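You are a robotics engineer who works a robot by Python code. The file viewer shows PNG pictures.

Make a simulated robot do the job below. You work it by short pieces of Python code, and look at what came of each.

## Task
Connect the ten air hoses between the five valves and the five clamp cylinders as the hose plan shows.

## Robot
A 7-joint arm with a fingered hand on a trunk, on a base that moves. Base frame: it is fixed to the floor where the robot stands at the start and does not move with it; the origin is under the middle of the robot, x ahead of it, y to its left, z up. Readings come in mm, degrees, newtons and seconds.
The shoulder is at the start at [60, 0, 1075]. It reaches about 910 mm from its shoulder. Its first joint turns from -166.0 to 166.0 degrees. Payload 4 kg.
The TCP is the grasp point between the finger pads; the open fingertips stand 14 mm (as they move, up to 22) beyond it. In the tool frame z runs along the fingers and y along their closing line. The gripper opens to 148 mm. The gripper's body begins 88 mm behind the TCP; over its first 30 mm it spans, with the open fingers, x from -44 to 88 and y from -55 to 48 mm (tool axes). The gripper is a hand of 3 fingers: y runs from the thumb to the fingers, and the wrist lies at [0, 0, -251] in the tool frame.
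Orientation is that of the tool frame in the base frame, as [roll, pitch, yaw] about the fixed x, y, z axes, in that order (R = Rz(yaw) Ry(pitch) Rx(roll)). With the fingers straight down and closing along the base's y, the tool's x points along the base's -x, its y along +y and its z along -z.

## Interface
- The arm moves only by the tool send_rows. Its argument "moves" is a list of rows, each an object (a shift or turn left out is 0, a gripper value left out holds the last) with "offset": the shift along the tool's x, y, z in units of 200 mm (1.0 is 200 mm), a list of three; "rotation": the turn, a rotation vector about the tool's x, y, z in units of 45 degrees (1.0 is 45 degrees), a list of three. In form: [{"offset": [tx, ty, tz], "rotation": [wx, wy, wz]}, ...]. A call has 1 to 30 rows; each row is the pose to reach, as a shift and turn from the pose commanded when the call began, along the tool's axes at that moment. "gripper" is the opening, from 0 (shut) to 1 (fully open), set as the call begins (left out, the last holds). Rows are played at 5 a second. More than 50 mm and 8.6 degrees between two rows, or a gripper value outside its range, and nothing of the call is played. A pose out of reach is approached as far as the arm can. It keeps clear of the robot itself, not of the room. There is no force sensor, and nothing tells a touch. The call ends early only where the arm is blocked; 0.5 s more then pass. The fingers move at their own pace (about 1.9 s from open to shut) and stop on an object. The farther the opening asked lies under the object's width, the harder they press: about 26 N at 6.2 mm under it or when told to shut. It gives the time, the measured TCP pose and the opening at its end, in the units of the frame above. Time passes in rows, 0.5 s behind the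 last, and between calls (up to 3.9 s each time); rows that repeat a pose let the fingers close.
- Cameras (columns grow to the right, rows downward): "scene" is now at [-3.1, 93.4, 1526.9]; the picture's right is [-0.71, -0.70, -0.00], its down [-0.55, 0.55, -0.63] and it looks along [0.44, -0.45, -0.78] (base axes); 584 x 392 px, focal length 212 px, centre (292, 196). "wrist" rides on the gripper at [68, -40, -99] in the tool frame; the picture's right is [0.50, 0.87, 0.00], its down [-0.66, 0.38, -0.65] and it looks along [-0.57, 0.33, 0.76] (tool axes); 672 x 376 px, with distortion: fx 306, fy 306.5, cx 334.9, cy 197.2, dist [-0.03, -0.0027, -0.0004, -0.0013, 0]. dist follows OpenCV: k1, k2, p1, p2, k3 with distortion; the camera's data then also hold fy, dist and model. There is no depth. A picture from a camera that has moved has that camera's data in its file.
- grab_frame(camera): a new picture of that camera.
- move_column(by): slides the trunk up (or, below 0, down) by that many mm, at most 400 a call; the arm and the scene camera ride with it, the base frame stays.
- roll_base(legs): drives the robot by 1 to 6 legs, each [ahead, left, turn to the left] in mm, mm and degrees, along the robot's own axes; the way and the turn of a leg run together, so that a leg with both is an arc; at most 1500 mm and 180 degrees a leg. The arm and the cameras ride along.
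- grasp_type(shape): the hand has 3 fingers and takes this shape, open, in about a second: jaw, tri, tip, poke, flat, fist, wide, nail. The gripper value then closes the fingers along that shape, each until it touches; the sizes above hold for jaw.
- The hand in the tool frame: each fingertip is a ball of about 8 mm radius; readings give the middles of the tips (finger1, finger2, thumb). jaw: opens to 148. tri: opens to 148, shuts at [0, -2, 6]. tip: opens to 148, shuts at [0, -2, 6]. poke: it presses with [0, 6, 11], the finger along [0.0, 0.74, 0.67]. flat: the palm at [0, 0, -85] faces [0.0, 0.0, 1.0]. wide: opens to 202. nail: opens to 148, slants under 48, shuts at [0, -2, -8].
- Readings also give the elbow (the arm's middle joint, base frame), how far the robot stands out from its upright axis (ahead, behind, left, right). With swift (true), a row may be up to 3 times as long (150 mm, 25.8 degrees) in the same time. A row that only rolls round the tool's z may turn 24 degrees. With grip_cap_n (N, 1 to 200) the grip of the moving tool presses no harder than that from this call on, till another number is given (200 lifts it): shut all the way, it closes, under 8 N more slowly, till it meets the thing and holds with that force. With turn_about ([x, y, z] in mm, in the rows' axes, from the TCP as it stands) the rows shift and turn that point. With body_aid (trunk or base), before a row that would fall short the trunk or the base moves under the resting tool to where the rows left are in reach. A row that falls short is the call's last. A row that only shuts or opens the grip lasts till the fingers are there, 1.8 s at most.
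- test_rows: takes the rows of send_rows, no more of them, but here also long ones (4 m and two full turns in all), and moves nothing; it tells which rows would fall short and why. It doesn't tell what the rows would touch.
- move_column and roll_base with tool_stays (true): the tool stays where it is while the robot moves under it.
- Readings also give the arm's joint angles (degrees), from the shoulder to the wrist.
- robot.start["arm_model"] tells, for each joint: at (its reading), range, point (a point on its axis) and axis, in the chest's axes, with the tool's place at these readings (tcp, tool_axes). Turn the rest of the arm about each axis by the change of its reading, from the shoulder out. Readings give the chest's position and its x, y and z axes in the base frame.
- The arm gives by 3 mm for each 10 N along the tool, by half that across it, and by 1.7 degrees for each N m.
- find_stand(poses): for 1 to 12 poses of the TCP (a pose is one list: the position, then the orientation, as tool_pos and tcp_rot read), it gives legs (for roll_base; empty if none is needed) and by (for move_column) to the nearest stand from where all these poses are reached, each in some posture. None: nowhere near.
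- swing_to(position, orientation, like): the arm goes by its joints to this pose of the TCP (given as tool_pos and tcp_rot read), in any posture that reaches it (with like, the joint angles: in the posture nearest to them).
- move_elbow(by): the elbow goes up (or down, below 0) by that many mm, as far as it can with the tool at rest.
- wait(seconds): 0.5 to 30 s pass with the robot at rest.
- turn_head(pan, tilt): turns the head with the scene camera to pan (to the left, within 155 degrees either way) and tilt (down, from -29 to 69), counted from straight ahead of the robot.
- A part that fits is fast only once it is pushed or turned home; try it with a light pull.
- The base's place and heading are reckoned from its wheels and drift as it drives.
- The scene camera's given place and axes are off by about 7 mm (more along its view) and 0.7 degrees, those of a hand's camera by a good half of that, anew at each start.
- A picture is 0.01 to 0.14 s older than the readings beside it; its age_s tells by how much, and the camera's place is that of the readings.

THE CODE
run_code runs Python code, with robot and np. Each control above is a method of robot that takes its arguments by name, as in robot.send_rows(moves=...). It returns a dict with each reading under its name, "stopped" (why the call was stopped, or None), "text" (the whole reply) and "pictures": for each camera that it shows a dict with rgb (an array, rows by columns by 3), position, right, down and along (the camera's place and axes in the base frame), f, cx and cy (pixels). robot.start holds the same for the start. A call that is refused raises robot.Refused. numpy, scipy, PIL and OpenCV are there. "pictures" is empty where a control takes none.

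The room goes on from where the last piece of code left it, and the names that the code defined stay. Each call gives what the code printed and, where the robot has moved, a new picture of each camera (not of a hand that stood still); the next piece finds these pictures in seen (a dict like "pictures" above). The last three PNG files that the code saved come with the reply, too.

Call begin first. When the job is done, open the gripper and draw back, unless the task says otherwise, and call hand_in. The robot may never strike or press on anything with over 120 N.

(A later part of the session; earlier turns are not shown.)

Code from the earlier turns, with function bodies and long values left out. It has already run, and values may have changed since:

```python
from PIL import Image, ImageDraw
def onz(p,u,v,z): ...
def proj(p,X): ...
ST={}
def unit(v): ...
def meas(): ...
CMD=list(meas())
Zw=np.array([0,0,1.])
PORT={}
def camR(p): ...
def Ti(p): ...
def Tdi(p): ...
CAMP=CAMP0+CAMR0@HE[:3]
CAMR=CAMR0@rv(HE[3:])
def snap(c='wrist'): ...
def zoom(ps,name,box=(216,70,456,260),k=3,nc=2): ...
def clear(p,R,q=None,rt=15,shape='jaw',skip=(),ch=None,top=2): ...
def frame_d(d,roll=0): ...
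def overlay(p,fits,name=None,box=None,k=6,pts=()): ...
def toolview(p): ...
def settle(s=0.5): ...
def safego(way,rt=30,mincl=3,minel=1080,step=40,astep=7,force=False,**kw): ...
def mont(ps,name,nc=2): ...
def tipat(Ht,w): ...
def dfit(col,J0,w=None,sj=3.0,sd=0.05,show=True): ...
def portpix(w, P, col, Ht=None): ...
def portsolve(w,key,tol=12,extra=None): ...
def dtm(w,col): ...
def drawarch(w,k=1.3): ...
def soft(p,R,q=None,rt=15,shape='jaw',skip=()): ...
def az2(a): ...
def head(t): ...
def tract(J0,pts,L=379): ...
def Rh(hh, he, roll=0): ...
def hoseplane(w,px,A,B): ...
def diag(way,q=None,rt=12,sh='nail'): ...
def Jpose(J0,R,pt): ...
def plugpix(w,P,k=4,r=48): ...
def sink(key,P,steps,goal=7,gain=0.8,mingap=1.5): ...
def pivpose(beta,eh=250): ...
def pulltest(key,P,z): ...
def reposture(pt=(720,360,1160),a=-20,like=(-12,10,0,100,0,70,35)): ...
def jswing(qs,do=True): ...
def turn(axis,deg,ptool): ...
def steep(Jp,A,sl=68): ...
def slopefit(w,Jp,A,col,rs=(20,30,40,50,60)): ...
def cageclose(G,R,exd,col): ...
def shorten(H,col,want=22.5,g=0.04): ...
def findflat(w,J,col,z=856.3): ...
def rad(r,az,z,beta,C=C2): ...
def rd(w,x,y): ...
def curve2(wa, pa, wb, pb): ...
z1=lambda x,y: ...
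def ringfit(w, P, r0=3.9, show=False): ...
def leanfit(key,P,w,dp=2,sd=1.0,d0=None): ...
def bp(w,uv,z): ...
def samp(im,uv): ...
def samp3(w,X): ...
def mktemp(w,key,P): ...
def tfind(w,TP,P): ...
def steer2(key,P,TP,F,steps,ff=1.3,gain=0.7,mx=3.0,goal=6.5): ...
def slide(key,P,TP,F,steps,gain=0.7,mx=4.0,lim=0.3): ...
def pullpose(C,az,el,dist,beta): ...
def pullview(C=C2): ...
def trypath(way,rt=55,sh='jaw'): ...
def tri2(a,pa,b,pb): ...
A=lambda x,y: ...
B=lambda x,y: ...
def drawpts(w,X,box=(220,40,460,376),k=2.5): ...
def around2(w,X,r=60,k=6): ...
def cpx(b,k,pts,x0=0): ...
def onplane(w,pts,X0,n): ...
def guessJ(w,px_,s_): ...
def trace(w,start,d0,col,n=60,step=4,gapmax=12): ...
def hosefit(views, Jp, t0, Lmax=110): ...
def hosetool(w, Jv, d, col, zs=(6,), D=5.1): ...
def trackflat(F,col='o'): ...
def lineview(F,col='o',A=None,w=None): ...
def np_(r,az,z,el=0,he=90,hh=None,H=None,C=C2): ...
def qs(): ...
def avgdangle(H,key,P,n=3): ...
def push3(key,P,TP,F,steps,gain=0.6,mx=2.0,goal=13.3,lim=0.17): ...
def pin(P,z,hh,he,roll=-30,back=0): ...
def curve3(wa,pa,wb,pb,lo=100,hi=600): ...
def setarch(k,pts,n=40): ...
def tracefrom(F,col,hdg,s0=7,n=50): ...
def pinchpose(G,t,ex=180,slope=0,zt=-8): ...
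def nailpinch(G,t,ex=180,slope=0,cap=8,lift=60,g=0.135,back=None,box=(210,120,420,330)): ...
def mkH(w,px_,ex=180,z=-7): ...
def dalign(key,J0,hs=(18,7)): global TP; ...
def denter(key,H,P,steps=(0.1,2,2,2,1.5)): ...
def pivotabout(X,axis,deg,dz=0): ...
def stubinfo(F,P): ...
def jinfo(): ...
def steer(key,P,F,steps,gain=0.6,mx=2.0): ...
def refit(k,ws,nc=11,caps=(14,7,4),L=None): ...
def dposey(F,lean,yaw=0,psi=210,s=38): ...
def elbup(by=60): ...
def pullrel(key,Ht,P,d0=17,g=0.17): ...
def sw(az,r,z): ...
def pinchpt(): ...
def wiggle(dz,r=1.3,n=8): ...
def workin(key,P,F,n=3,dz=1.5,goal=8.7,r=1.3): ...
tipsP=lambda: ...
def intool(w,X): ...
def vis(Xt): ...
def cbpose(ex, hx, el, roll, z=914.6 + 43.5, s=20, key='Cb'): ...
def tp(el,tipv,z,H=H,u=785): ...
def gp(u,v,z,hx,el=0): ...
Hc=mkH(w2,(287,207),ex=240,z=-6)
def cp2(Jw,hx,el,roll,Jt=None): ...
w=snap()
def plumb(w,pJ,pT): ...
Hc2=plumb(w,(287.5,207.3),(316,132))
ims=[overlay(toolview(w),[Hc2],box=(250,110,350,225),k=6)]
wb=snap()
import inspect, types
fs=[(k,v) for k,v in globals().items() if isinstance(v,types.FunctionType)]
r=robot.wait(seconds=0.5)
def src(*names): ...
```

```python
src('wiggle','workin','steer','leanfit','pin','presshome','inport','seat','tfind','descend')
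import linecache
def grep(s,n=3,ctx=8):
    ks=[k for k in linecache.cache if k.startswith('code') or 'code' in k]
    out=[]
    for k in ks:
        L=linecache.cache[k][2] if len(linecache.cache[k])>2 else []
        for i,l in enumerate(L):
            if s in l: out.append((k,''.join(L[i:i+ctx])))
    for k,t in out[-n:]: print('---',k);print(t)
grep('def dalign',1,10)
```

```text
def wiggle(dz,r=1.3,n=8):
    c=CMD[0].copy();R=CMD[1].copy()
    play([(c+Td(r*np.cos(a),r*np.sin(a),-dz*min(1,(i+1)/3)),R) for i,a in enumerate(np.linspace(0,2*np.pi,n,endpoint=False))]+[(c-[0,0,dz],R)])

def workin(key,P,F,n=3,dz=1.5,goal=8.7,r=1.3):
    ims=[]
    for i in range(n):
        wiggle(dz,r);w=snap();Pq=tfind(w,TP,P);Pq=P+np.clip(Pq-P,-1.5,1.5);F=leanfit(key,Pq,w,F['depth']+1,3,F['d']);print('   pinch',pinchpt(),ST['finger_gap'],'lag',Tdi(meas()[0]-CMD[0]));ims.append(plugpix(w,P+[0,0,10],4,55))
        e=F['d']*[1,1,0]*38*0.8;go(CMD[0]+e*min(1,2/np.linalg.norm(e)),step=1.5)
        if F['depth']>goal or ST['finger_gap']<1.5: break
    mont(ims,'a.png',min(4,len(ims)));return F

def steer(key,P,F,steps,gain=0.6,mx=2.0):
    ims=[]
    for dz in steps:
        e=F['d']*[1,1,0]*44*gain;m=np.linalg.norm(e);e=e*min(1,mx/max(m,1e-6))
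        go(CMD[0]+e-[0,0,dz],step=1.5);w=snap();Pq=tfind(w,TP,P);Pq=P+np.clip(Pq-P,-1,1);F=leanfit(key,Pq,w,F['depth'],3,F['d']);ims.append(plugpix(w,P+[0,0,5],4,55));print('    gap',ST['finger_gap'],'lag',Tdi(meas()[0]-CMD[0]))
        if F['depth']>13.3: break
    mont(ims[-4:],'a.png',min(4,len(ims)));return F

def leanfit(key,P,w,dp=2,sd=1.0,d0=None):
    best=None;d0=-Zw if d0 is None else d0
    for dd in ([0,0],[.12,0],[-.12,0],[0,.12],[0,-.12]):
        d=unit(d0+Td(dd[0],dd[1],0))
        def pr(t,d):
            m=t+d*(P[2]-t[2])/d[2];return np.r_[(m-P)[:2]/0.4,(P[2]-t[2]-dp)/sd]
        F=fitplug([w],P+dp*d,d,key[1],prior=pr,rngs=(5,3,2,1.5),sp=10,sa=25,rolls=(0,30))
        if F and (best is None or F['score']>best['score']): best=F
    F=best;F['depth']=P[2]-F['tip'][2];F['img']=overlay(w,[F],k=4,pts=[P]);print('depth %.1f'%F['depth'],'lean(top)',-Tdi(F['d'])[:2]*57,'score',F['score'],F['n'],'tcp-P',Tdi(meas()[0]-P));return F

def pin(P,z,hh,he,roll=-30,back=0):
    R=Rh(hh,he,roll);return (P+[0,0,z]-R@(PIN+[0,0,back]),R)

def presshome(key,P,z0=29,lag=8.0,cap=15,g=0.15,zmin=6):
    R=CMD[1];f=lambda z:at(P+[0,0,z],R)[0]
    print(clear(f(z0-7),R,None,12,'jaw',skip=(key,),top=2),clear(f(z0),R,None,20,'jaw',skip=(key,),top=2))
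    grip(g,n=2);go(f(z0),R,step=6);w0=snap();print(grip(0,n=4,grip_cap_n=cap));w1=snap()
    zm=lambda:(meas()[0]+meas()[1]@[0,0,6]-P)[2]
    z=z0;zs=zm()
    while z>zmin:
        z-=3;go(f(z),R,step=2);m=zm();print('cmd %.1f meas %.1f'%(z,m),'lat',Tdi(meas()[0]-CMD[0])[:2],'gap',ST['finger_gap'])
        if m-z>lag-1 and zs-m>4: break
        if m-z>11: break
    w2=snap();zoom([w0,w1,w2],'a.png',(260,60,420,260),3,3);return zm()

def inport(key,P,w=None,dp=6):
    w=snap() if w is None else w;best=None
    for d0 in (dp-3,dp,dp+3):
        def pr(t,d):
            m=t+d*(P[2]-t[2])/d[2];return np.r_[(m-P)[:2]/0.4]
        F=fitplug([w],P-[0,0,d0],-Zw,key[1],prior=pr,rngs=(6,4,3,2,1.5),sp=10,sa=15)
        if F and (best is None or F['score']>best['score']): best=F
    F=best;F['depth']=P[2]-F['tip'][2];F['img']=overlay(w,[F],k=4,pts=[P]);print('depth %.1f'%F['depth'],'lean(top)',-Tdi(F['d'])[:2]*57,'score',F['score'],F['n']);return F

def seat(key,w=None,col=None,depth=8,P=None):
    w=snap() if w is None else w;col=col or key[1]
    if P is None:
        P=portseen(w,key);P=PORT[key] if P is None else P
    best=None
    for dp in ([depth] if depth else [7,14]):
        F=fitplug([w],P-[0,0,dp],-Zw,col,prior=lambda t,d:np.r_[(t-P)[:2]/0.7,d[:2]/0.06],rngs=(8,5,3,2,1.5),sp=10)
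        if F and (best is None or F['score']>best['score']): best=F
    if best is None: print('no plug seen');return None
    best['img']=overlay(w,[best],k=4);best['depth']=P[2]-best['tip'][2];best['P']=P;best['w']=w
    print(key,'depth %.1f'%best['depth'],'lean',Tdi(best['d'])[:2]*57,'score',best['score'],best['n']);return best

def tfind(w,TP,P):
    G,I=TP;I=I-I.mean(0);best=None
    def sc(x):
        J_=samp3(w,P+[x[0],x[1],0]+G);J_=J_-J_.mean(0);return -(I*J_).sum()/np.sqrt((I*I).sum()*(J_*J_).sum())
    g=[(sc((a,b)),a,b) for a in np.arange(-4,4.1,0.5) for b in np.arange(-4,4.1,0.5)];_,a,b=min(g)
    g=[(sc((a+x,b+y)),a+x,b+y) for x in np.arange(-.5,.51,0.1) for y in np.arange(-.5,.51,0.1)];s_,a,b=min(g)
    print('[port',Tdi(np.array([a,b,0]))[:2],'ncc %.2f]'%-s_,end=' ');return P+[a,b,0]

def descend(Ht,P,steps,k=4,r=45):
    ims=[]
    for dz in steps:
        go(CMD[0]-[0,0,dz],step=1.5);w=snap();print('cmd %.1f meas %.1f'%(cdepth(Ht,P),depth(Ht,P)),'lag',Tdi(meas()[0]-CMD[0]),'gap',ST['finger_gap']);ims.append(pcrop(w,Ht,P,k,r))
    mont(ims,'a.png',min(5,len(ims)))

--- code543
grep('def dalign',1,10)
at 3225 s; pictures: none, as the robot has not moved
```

```python
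Hc['J']=np.array([-16.5,-12.5,-7.5])
way=[cp2((715,470,1030),-62,-22,6),cp2((700,490,1090),-62,-32,6),cp2((630,450,1140),-50,-40,6),cp2((560,380,1160),-38,-42,6),cp2((500,270,1165),-25,-40,10),cp2((485,245,1120),-35,-30,14),cp2((482,245,1050),-48,-18,14),cp2((480,245,975),-48,-14,14)]
diag(way)
print(tract((882,115),[(715,450),(700,490),(630,450),(560,380),(500,270)],L=300))
```

```text
[ 728.  461. 1015.] wr [ 795.  390. 1247.] [-23, 21, 4, 116, -9, 65, 33] err 0 (117.4, 'wall', 40) [(139, 'Bb1b', 15), (142, 'Db2b', 19)]
[ 712.  483. 1073.] wr [ 797.  379. 1285.] [-23, 18, 4, 111, -8, 82, 30] err 0 (126.3, 'wall', 40) [(184, 'Bb1b', 15), (187, 'Db2b', 19)]
[ 641.  448. 1121.] wr [ 765.  341. 1313.] [-18, 19, 2, 104, -19, 93, 13] err 0 (162.3, 'wall', 39) [(167, 'Do2o', 19), (185, 'Db2b', 7)]
[ 571.  380. 1141.] wr [ 719.  298. 1327.] [-13, 23, 0, 96, -30, 92, -4] err 0 (176.4, '1b', 3) [(116, 'Do2o', 15), (167, 'Co5o', 19)]
[ 511.  272. 1146.] wr [ 673.  245. 1335.] [-7, 30, -1, 84, -39, 82, -22] err 0 (181.5, '2o', 3) [(79, 'Co5o', 15), (86, 'Do2o', 3)]
[ 498.  243. 1102.] wr [ 633.  223. 1313.] [-2, 34, -1, 80, -33, 74, -16] err 0 (143.9, '3o', 3) [(28, 'Co5o', 15), (59, 'Do2o', 26)]
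[ 497.  238. 1035.] wr [ 592.  222. 1267.] [2, 37, -1, 84, -25, 64, -5] err 0 (87.6, '3o', 3) [(-4, 'Co5o', 19), (13, 'Do2o', 30)]
[495. 237. 961.] wr [ 580.  234. 1198.] [3, 42, -1, 89, -25, 51, -2] err 0 (29.3, '3o', 6) [(8, 'Do2o', 34), (17, 'Co5o', 36)]
[((700, 490), array([830., 220.]), 116), ((630, 450), array([827., 224.]), 131), ((560, 380), array([819., 229.]), 150), ((500, 270), array([798., 234.]), 173)]
at 3225 s; pictures: none, as the robot has not moved
```

```python
safego(way[:2],12,step=15,astep=4);settle(0.5);print(ST['finger_gap'],ST['joint angles'],Ti(np.array(ST['elbow'])).round())
```

```text
err 0 marg 24(q4) q [-23, 18, 4, 111, -8, 82, 30] clear (102.7, '1b', 18) at 0/6 soft - elb 1457
3.2 [-22.9, 18.5, 3.7, 111.4, -8.1, 82.1, 30.2] [ 676.  623. 1464.]
at 3228 s; pictures: scene, wrist
```

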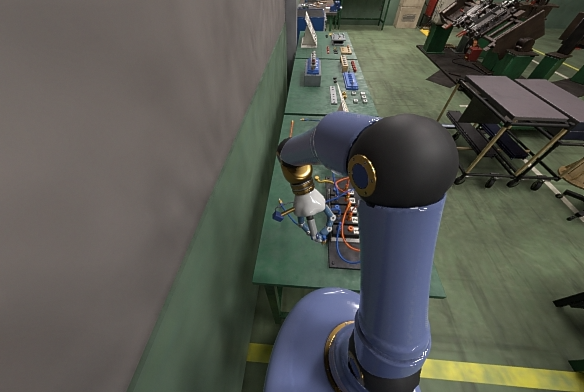

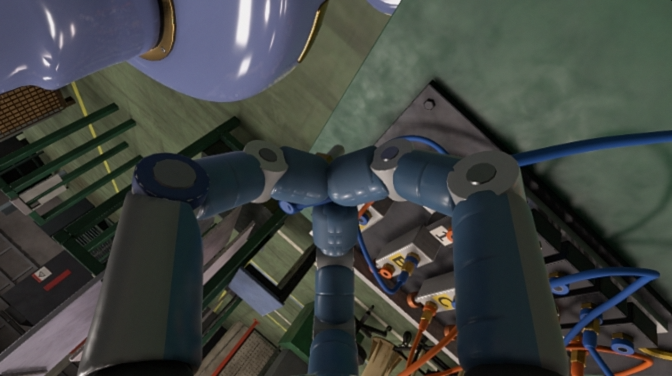

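```python
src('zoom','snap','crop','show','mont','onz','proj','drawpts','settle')
s=seen['scene'];Image.fromarray(s['rgb']).crop((240,110,400,290)).resize((800,900),Image.BICUBIC).save('a.png')
```

```text
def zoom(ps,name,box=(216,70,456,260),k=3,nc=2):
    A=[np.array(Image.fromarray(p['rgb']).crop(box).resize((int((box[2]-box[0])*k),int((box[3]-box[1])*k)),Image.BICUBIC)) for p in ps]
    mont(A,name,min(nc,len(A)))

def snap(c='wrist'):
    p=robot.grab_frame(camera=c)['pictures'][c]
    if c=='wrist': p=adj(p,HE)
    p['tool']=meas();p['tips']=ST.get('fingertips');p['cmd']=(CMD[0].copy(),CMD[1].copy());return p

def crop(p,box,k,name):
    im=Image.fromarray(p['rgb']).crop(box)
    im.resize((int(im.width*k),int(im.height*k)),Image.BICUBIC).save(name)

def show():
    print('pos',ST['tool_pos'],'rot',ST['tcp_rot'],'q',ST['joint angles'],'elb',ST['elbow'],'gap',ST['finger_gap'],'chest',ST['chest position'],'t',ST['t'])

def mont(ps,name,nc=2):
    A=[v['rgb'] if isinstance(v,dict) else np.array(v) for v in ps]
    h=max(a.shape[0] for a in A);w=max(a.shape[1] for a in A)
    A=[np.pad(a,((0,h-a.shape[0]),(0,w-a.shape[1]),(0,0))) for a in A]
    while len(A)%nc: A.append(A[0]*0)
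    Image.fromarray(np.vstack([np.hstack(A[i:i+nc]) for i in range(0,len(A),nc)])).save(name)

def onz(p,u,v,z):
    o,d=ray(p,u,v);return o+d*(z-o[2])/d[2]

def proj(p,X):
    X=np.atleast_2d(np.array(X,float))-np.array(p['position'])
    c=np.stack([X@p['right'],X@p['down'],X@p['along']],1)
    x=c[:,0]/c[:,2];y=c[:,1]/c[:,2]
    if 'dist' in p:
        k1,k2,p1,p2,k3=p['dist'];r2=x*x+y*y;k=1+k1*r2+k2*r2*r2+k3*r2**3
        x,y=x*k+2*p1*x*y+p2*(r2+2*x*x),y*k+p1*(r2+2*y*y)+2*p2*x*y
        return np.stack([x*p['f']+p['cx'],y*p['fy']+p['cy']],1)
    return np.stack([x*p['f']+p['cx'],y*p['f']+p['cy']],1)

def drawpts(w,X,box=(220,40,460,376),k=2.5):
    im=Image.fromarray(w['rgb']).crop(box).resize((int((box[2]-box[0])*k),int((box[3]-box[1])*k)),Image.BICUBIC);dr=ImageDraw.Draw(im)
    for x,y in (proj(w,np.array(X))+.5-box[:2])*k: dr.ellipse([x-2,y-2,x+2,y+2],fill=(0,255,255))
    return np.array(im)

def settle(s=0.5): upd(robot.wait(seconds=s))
at 3228 s; pictures: a.png
```

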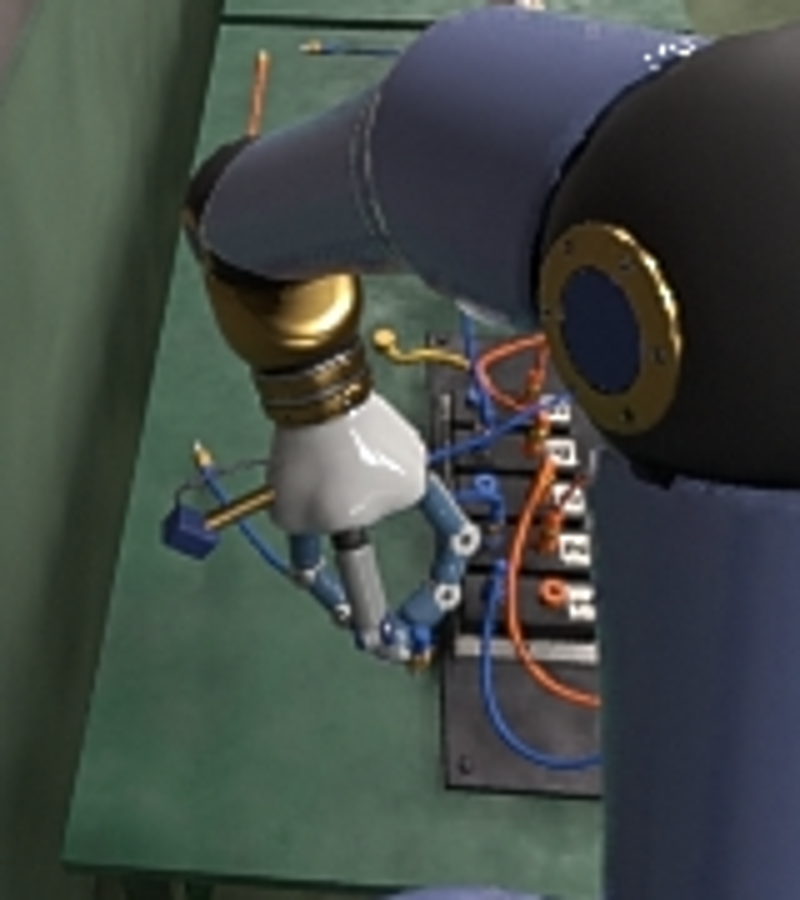

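```python
s=seen['scene'];print(Ti(onz(s,240+197/5,110+443/5,854)).round(),Ti(onz(s,240+385/5,110+340/5,870)).round())
safego(way[2:4],12,step=15,astep=4);settle(0.5);print(ST['finger_gap'],ST['joint angles'],Ti(np.array(ST['elbow'])).round())
s=snap('scene');Image.fromarray(s['rgb']).crop((240,110,400,290)).resize((800,900),Image.BICUBIC).save('a.png')
```

```text
[886. 176. 853.] [715.  43. 869.]
err 0 marg 22(q6) q [-13, 23, 0, 96, -30, 92, -4] clear (137.8, 'wall', 39) at 0/8 soft - elb 1453
3.2 [-13.1, 22.7, -0.3, 96.4, -30.2, 91.8, -3.9] [ 654.  593. 1453.]
at 3233 s; pictures: scene, wrist, a.png
```

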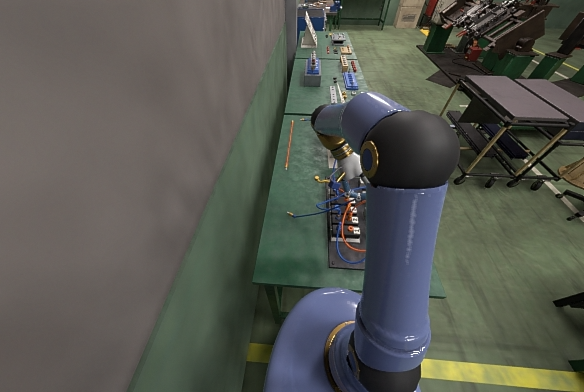

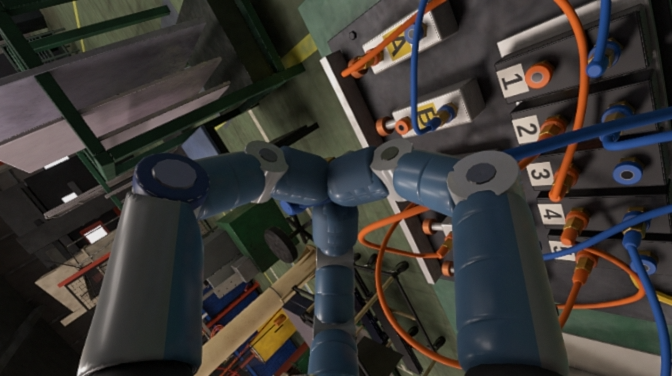

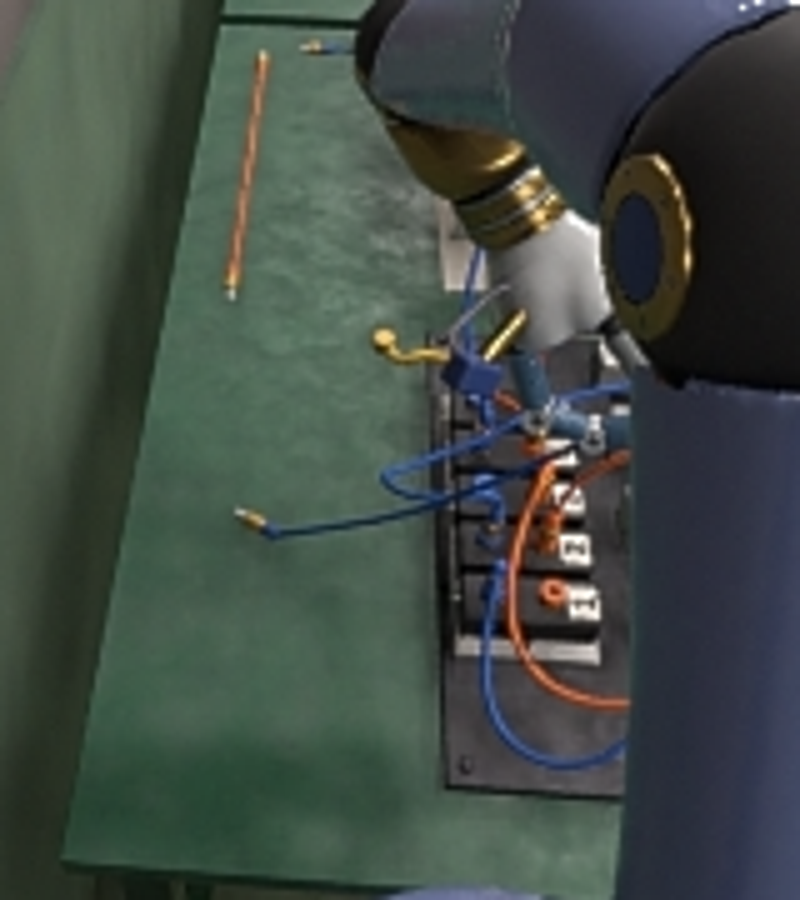

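```python
print(Ti(onz(s,240+237/5,110+512/5,854)).round(),Ti(onz(s,240+272/5,110+532/5,856)).round())
safego(way[4:6],12,step=15,astep=4);settle(0.5);print(ST['finger_gap'],ST['joint angles'],Ti(np.array(ST['elbow'])).round())
s=snap('scene');Image.fromarray(s['rgb']).crop((240,110,400,290)).resize((800,900),Image.BICUBIC).save('a.png')
w=snap();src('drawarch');Image.fromarray(np.array(drawarch(w,1.6))).save('b.png') if drawarch(w,1.6) is not None else None
```

```text
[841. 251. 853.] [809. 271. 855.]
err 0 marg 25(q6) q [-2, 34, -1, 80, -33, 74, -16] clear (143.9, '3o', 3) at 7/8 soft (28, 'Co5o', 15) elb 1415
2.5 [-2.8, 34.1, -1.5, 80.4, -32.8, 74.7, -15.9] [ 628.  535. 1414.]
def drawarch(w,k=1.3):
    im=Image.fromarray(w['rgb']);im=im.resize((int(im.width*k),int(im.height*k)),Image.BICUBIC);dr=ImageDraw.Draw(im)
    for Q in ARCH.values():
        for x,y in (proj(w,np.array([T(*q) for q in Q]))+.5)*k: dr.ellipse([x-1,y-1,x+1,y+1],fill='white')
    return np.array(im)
at 3237 s; pictures: scene, wrist, a.png, b.png
```

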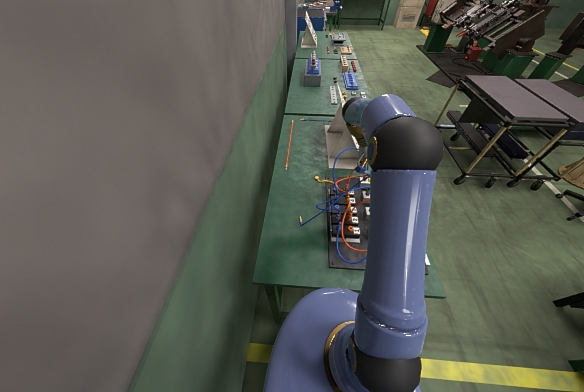

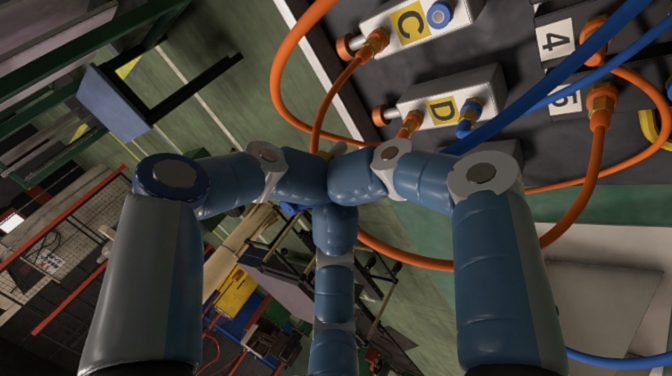

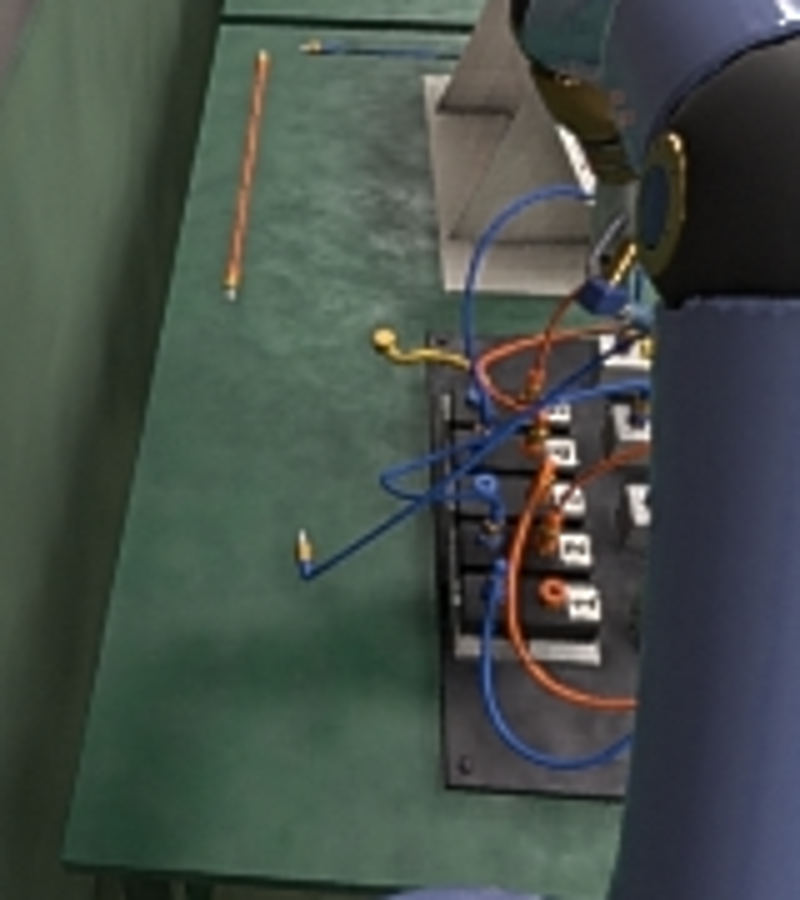

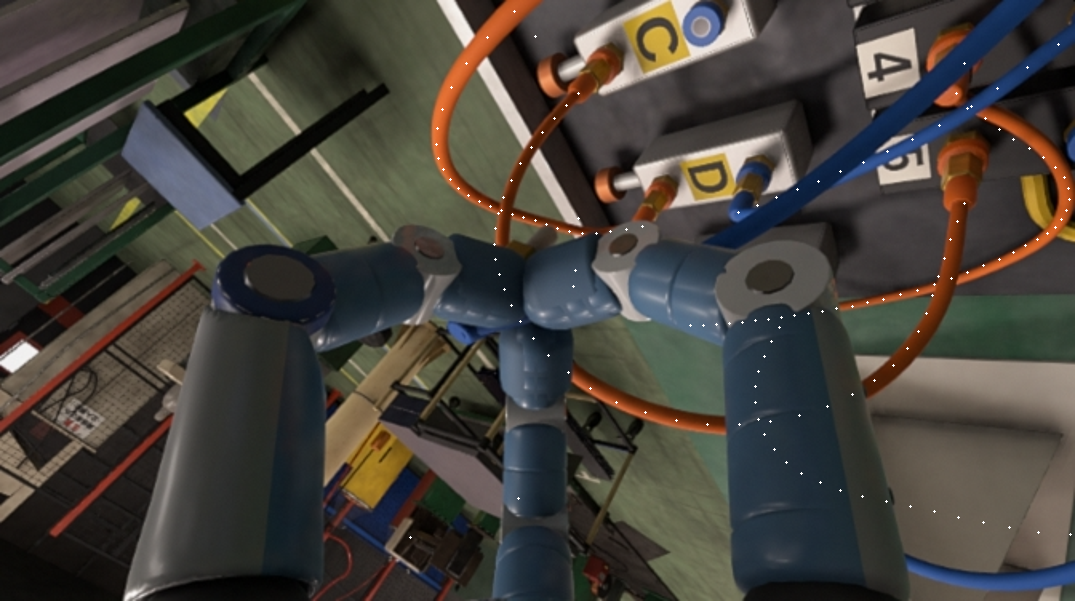

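```python
A_=onz(s,240+307/5,110+577/5,856);print('far pivot',Ti(A_).round(),'tip',Ti(onz(s,240+303/5,110+532/5,854)).round())
p,R=meas();Jw=p+R@Hc['J'];print('J',Ti(Jw).round(),'dist',np.linalg.norm(A_-Jw),'head',head(A_-Jw),'el',np.degrees(np.arcsin(unit(A_-Jw)[2])))
print('chord in tool',(R.T@unit(A_-Jw)).round(2),'grasp dir',-az2(240).round(2))
print(proj(w,np.array([Jw+(A_-Jw)*f_ for f_ in (0.1,0.15,0.2,0.3,0.4)])).round())
print(ST['fingertips'])
zoom([w],'a.png',(230,90,470,260),4,1)
for hx,el,ro in ((-48,-14,14),(-30,-14,14),(-15,-14,14),(0,-14,14),(-15,-14,0),(0,-14,0),(-15,-20,25),(0,-20,25),(-30,-20,25)):
    o=[]
    for z in (1080,1040,1000,975,958):
        p_,R_=cp2((480,245,z),hx,el,ro);o.append(soft(p_,R_,None,12,'nail')[0])
    Hp=dict();g=R_.T@-Zw;print(hx,el,ro,o,'vis',vis([Hc['J']+g*x for x in (46,40,33,25)]).round(1),clear(p_,R_,None,12,'nail',top=1))
```

```text
far pivot [776. 314. 855.] tip [782. 267. 853.]
J [ 486.  246. 1120.] dist 398.8504380003293 head 13.123625522364604 el -41.53218469323184
chord in tool [0.9 0.3 0.2] grasp dir [ 0.5  0.9 -0. ]
[[364. 144.]
 [406. 111.]
 [452.  75.]
 [554.  -6.]
 [663. -91.]]
[[7.1, 1.6, -9.9], [-9.2, 7.1, -7.8], [0.1, -9.3, -7.8]]
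-48 -14 14 [(6, 'Co5o', 17), (1, 'Co5o', 19), (3, 'Do2o', 33), (8, 'Do2o', 34), (11, 'Do2o', 35)] vis [11.2  7.9  3.9 -1.1] [(17.4, '3o', 7)]
-30 -14 14 [(11, 'Co5o', 18), (-1, 'Do2o', 31), (-1, 'Do2o', 33), (1, 'Do2o', 35), (1, 'Do2o', 36)] vis [11.2  7.9  3.9 -1.1] [(9.4, '3o', 7)]
-15 -14 14 [(18, 'Co5o', 18), (-4, 'Do2o', 31), (-6, 'Do2o', 34), (-7, 'Do2o', 35), (-12, 'Do2o', 36)] vis [11.2  7.9  3.9 -1.1] [(16.8, '3o', 7)]
0 -14 14 [(17, 'Do2o', 27), (-5, 'Do2o', 31), (-11, 'Do2o', 34), (-11, 'Do2o', 36), (-24, 'Do2o', 36)] vis [11.2  7.9  3.9 -1.1] [(16.7, '2o', 7)]
-15 -14 0 [(7, 'Co5o', 19), (3, 'Do2o', 30), (2, 'Do2o', 33), (10, 'Do2o', 34), (6, 'Do2o', 40)] vis [ 5.5  2.9 -0.3 -4.1] [(19.3, '3o', 6)]
0 -14 0 [(15, 'Co5o', 19), (2, 'Do2o', 30), (1, 'Do2o', 33), (6, 'Do2o', 9), (1, 'Do2o', 36)] vis [ 5.5  2.9 -0.3 -4.1] [(24.0, '2o', 7)]
-15 -20 25 [(15, 'Do2o', 27), (-10, 'Do2o', 31), (-13, 'Do2o', 34), (-14, 'Do2o', 36), (-27, 'Do2o', 36)] vis [15.7 11.8  7.   1.2] [(11.0, '2o', 7)]
0 -20 25 [(15, 'Do2o', 27), (-9, 'Do2o', 31), (-9, 'Do2o', 9), (-23, 'Do2o', 36), (-37, 'Do2o', 36)] vis [15.7 11.8  7.   1.2] [(10.7, '2o', 7)]
-30 -20 25 [(16, 'Co5o', 17), (-7, 'Do2o', 31), (-7, 'Do2o', 34), (-8, 'Do2o', 35), (-12, 'Do2o', 36)] vis [15.7 11.8  7.   1.2] [(-1.7, '3o', 7)]
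at 3237 s; pictures: a.png
```

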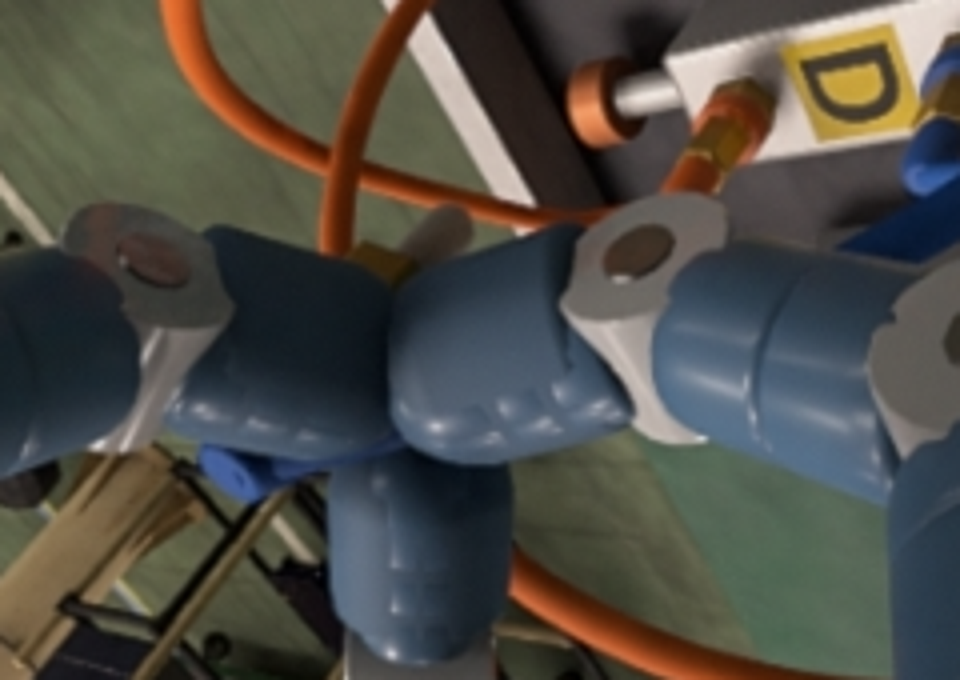

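```python
wy=[cp2((486,246,1118),-12,-28,5)];diag(wy);safego(wy,12,step=10,astep=3);settle(0.5);print(ST['finger_gap'],ST['fingertips'])
w=snap();zoom([w],'a.png',(230,90,470,260),4,1)
res=[]
for hx in (-30,-22,-15,-8,0,8):
  for el in (-22,-14,-6):
    for ro in (0,5,10):
        o=[soft(*cp2((480,245,z),hx,el,ro),None,12,'nail')[0][0] for z in (1060,1030,1000,975,958,950)]
        p_,R_=cp2((480,245,950),hx,el,ro);g=R_.T@-Zw
        res.append((min(o),hx,el,ro,o,vis([Hc['J']+g*x for x in (46,38)]).round(1).tolist(),clear(p_,R_,None,12,'nail',top=1)[0]))
for r_ in sorted(res,key=lambda r:-r[0])[:18]: print(r_)
```

```text
[ 500.  250. 1102.] wr [ 620.  247. 1323.] [2, 29, 3, 87, -32, 69, -35] err 0 (147.4, '3o', 3) [(32, 'Co5o', 15), (56, 'Do2o', 25)]
err 0 marg 42(q6) q [2, 29, 3, 87, -32, 69, -35] clear (144.3, '3o', 3) at 0/5 soft (28, 'Co5o', 15) elb 1419
3.0 [[7.1, 1.6, -9.9], [-10.5, 7.1, -6.6], [0.1, -9.3, -7.8]]
(2, -15, -22, 0, [3, 3, 6, 13, 6, 2], [6.8, 2.9], (5.6, '3o', 7))
(2, -8, -22, 0, [9, 2, 5, 12, 8, 5], [6.8, 2.9], (12.7, '3o', 7))
(0, -22, -22, 0, [0, 4, 8, 13, 7, 2], [6.8, 2.9], (1.7, '3o', 7))
(0, -22, -22, 5, [1, 0, 4, 11, 7, 3], [8.6, 4.5], (0.4, '3o', 7))
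(-1, -30, -22, 10, [-1, -1, 3, 9, 7, 4], [10.5, 6.1], (-3.1, '3o', 7))
(-1, -15, -22, 5, [5, -1, 2, 9, 8, 4], [8.6, 4.5], (6.1, '3o', 7))
(-1, -15, -14, 0, [1, -1, 2, 10, 6, 2], [5.5, 2.0], (14.0, '3o', 7))
(-1, 0, -22, 0, [12, 1, 3, 5, 2, -1], [6.8, 2.9], (10.9, '2o', 7))
(-2, -8, -14, 0, [6, -2, 2, 10, 7, 4], [5.5, 2.0], (19.4, '3o', 7))
(-2, 0, -14, 0, [11, -2, 1, 6, 1, -2], [5.5, 2.0], (18.0, '2o', 7))
(-3, -22, -14, 0, [-3, 0, 4, 10, 6, 1], [5.5, 2.0], (11.2, '3o', 7))
(-3, -8, -22, 5, [11, -2, 1, 7, 1, -3], [8.6, 4.5], (11.9, '2o', 7))
(-4, -30, -22, 0, [-4, 1, 6, 4, 8, 6], [6.8, 2.9], (2.3, '3o', 7))
(-4, -30, -22, 5, [-4, 3, 7, 13, 8, 4], [8.6, 4.5], (-0.7, '3o', 7))
(-4, -30, -14, 10, [-2, -4, 0, 6, 7, 3], [9.7, 5.5], (4.7, '3o', 7))
(-4, -22, -22, 10, [4, -4, 1, 6, 6, 3], [10.5, 6.1], (0.1, '3o', 7))
(-4, -22, -14, 5, [-1, -4, 1, 8, 7, 3], [7.7, 3.9], (8.9, '3o', 7))
(-5, -30, -14, 5, [-5, -2, 2, 9, 7, 2], [7.7, 3.9], (8.0, '3o', 7))
at 3241 s; pictures: scene, wrist, a.png
```

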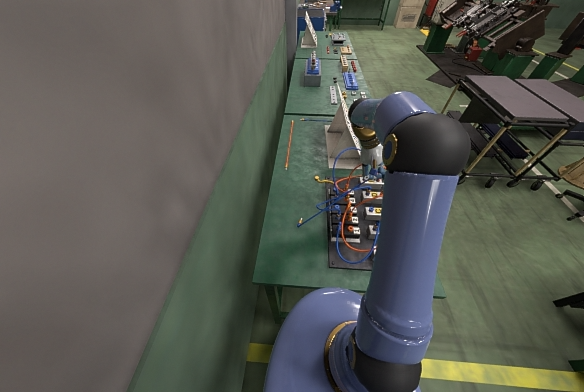

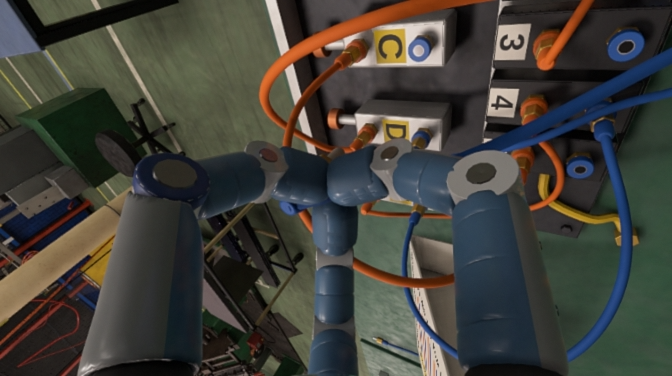

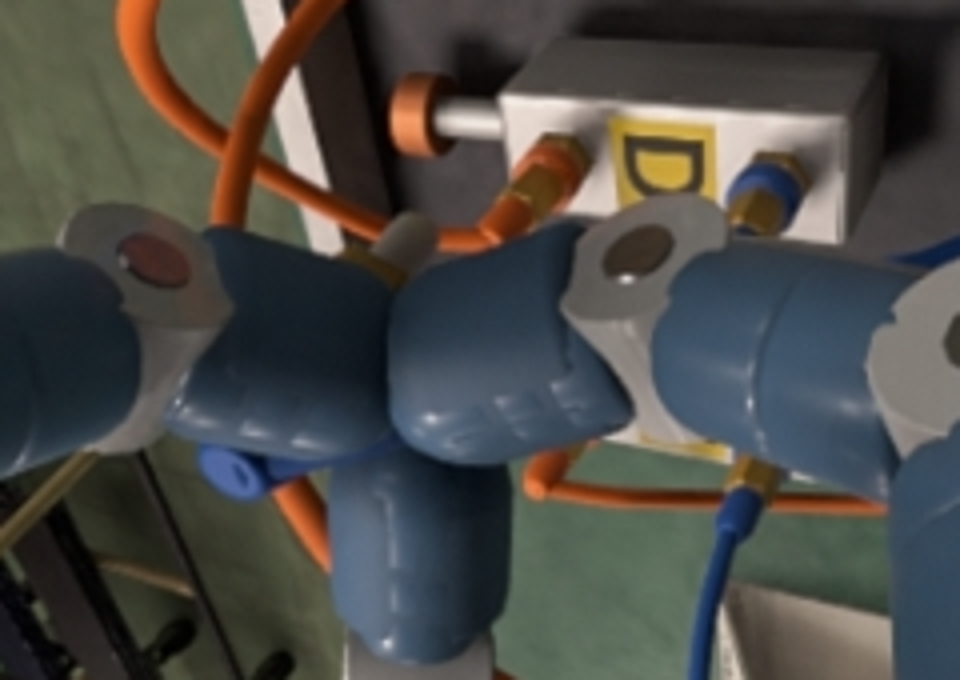

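```python
wy=[cp2((482,243,1075),-8,-22,3),cp2((480,243,1030),-8,-18,3)];diag(wy);safego(wy,12,step=10,astep=3);settle(0.5);print(ST['finger_gap'],ST['fingertips'])
w=snap();zoom([w],'a.png',(230,60,470,260),4,1)
s=snap('scene');Image.fromarray(s['rgb']).crop((240,110,400,290)).resize((800,900),Image.BICUBIC).save('b.png')
```

```text
[ 498.  249. 1061.] wr [ 592.  248. 1293.] [6, 31, 5, 89, -28, 62, -41] err 0 (112.1, '3o', 3) [(10, 'Co5o', 19), (21, 'Do2o', 27)]
[ 497.  248. 1017.] wr [ 575.  251. 1255.] [9, 34, 6, 92, -26, 55, -42] err 0 (74.2, '3o', 3) [(-1, 'Do2o', 31), (18, 'Co5o', 21)]
err 0 marg 50(q6) q [9, 34, 6, 92, -26, 55, -42] clear (74.2, '3o', 3) at 3/4 soft (-1, 'Do2o', 31) elb 1415
2.6 [[7.1, 1.6, -9.9], [-10.5, 7.1, -6.6], [0.1, -9.3, -7.8]]
at 3245 s; pictures: scene, wrist, a.png, b.png
```

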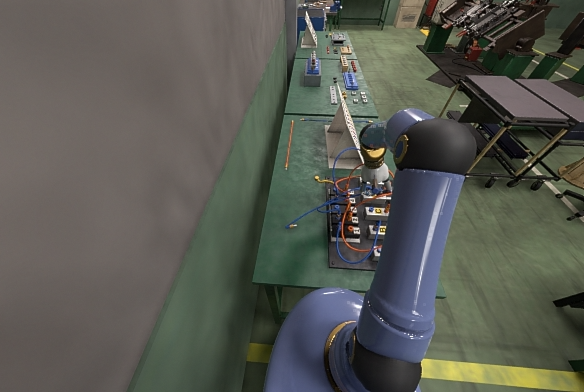

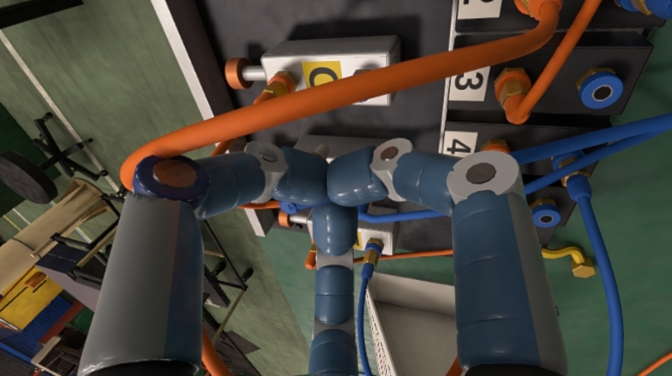

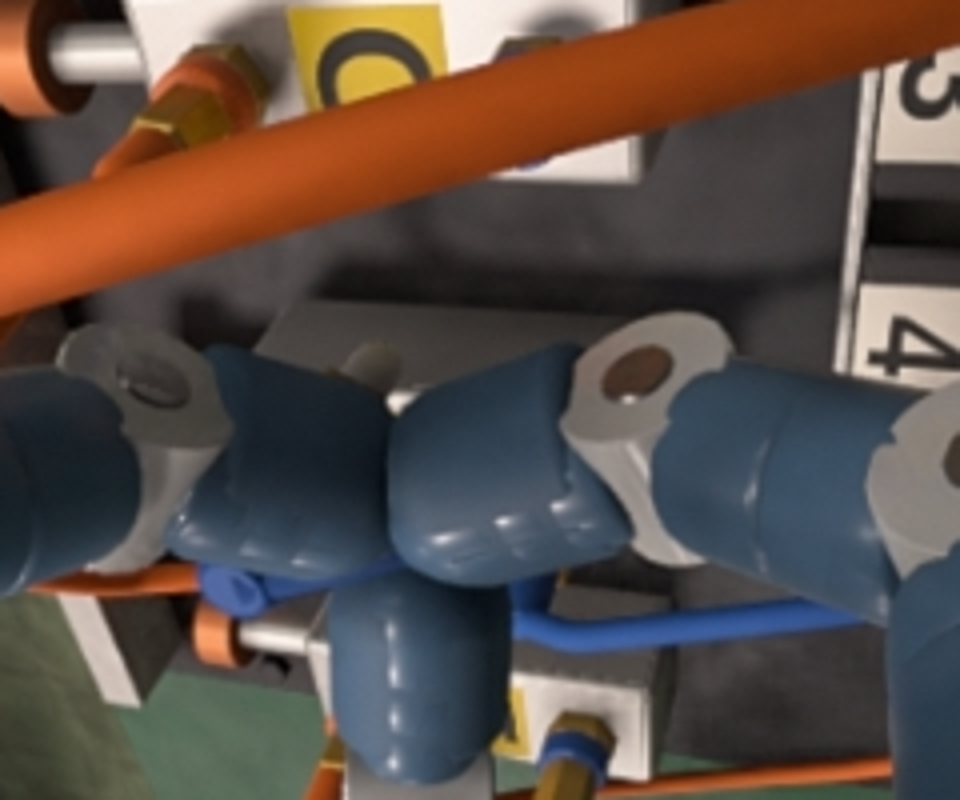

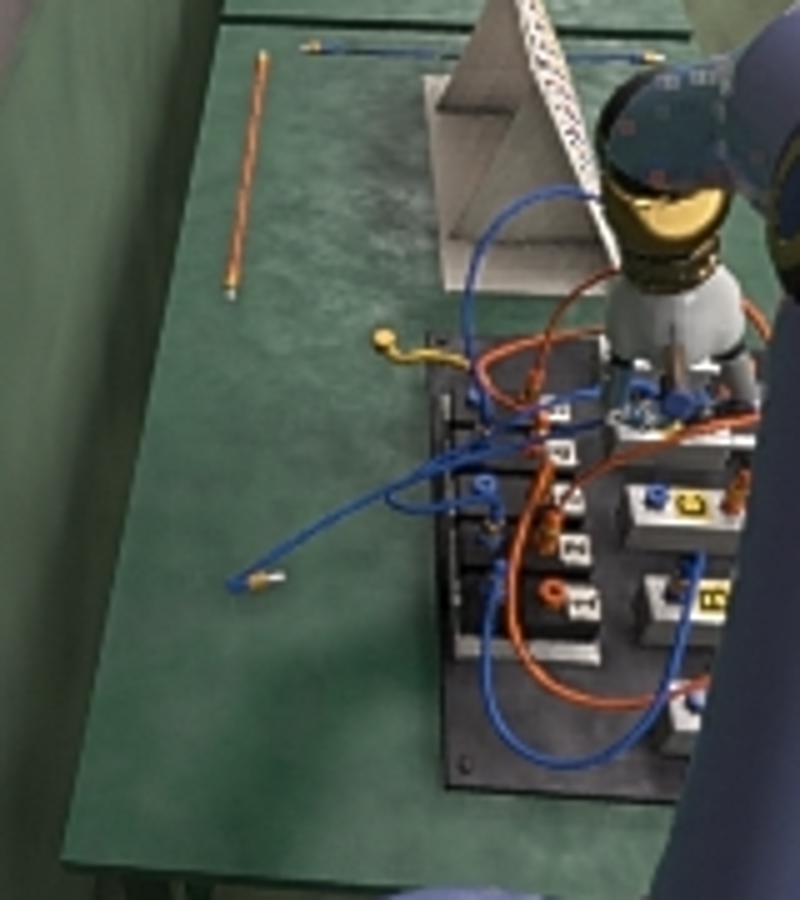

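```python
wy=[cp2((480,244,1005),-10,-20,4),cp2((480,245,983),-12,-21,6)];diag(wy);safego(wy,12,step=8,astep=3);settle(0.8);print(ST['finger_gap'],ST['fingertips'],Tdi(meas()[0]-CMD[0]))
w=snap();zoom([w],'a.png',(240,60,420,240),5,1)
s=snap('scene');Image.fromarray(s['rgb']).crop((240,110,400,290)).resize((800,900),Image.BICUBIC).save('b.png')
P=PORT['Cb'].copy();print(proj(w,P))
```

```text
[496. 249. 991.] wr [ 584.  251. 1226.] [6, 37, 3, 93, -29, 52, -36] err 0 (51.6, '3o', 3) [(1, 'Do2o', 33), (28, 'Co5o', 23)]
[496. 249. 968.] wr [ 589.  256. 1201.] [4, 38, 2, 95, -31, 48, -31] err 0 (32.4, '3o', 6) [(4, 'Do2o', 34), (34, 'Co5o', 36)]
err 0 marg 52(q4) q [4, 38, 2, 95, -31, 48, -31] clear (32.4, '3o', 6) at 2/3 soft (-2, 'Do2o', 31) elb 1399
2.9 [[7.1, 1.6, -9.9], [-10.5, 7.1, -6.6], [0.1, -9.3, -7.8]] [ 1.6 -0.1  0.3]
[[347.7 120.6]]
at 3249 s; pictures: scene, wrist, a.png, b.png
```

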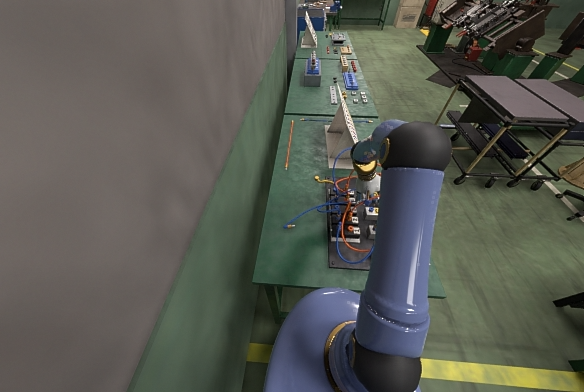

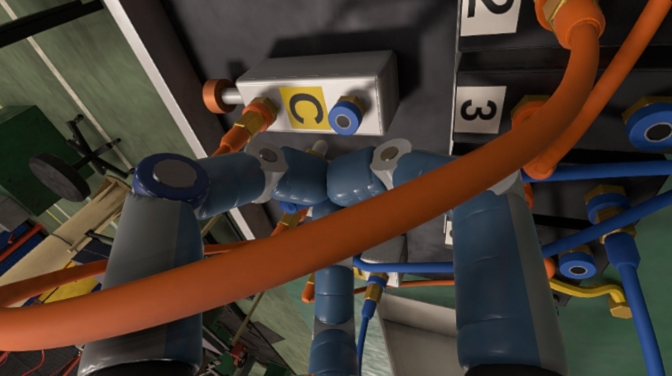

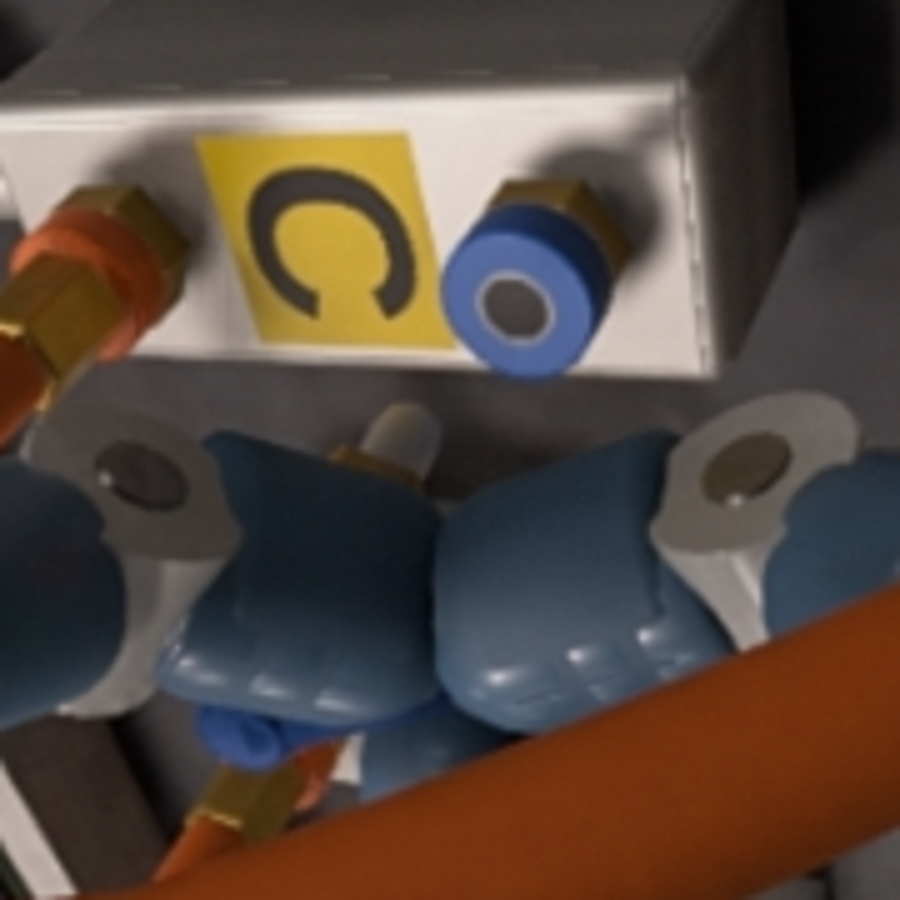

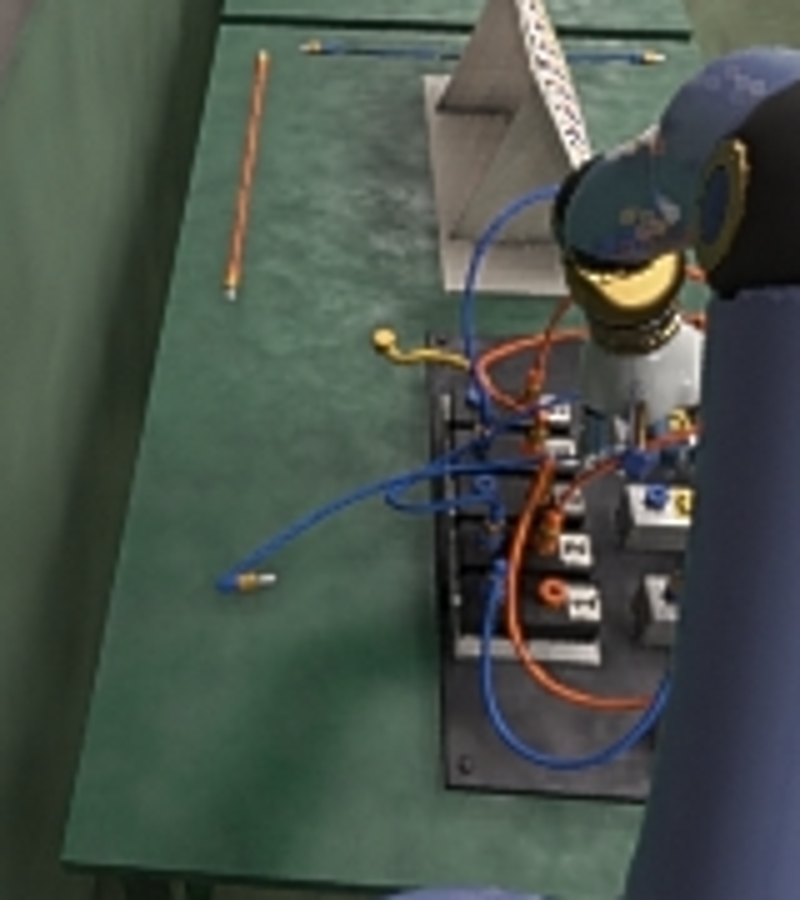

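```python
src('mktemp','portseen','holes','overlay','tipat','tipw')
P1=portsolve(w,'Cb');print(Tdi(P1-PORT['Cb']),proj(w,P1))
P2=portpix(w,P1,'b');P=P2 if P2 is not None else P1
Hc=plumb(w,(289.6,207.0),(320.5,147))
tv=toolview(w);Image.fromarray(np.array(overlay(tv,[Hc],k=7))).save('a.png')
print('P-tip',Tdi(P-tipat(Hc,w)[0]))
try:
    Hf=dfit('b',Hc['J'],w,sj=1.5,sd=0.02);Image.fromarray(np.array(Hf['img'])).save('b.png');print('P-tip',Tdi(P-tipat(Hf,w)[0]))
except Exception as e: print(e)
```

```text
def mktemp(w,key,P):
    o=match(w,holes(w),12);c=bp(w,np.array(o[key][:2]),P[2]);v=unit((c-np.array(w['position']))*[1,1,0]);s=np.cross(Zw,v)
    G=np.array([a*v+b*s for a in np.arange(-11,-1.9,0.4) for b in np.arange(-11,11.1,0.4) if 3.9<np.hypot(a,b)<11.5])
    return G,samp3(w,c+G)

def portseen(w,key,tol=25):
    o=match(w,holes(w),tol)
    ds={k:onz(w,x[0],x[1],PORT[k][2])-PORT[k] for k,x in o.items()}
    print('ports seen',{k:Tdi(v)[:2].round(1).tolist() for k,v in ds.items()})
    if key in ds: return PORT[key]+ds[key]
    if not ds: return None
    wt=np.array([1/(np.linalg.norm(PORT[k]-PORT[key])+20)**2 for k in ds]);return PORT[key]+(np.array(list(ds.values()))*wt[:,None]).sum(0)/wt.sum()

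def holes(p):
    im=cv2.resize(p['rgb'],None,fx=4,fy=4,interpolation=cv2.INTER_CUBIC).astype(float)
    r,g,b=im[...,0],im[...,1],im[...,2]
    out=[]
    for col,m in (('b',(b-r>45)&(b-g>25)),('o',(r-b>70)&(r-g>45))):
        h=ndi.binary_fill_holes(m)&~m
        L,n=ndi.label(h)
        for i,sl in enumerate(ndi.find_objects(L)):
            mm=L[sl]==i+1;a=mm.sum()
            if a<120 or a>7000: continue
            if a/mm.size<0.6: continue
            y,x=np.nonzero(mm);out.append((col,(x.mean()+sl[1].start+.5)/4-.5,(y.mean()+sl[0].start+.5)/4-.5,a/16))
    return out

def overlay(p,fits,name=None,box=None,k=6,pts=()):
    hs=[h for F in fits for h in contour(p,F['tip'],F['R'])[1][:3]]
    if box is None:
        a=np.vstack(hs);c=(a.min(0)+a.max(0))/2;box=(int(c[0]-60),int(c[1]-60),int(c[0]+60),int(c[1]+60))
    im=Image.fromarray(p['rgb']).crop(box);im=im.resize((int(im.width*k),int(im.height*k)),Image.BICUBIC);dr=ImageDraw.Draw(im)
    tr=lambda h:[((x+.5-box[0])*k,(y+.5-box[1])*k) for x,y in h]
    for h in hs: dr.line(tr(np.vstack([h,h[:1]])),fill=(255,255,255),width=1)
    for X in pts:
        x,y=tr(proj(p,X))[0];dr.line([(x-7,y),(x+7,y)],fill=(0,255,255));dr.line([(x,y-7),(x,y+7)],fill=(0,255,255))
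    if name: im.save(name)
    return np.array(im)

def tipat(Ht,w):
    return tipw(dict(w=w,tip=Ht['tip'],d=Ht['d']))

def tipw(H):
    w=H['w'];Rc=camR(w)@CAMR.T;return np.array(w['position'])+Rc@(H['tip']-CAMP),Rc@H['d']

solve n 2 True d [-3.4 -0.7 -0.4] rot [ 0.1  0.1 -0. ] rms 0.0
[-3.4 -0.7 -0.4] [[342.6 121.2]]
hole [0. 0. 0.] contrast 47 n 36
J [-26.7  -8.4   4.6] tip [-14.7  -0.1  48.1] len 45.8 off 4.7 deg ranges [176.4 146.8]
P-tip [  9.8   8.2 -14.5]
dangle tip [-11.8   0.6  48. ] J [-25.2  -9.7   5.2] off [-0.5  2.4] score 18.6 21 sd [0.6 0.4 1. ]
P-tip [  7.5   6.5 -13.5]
at 3249 s; pictures: a.png, b.png
```

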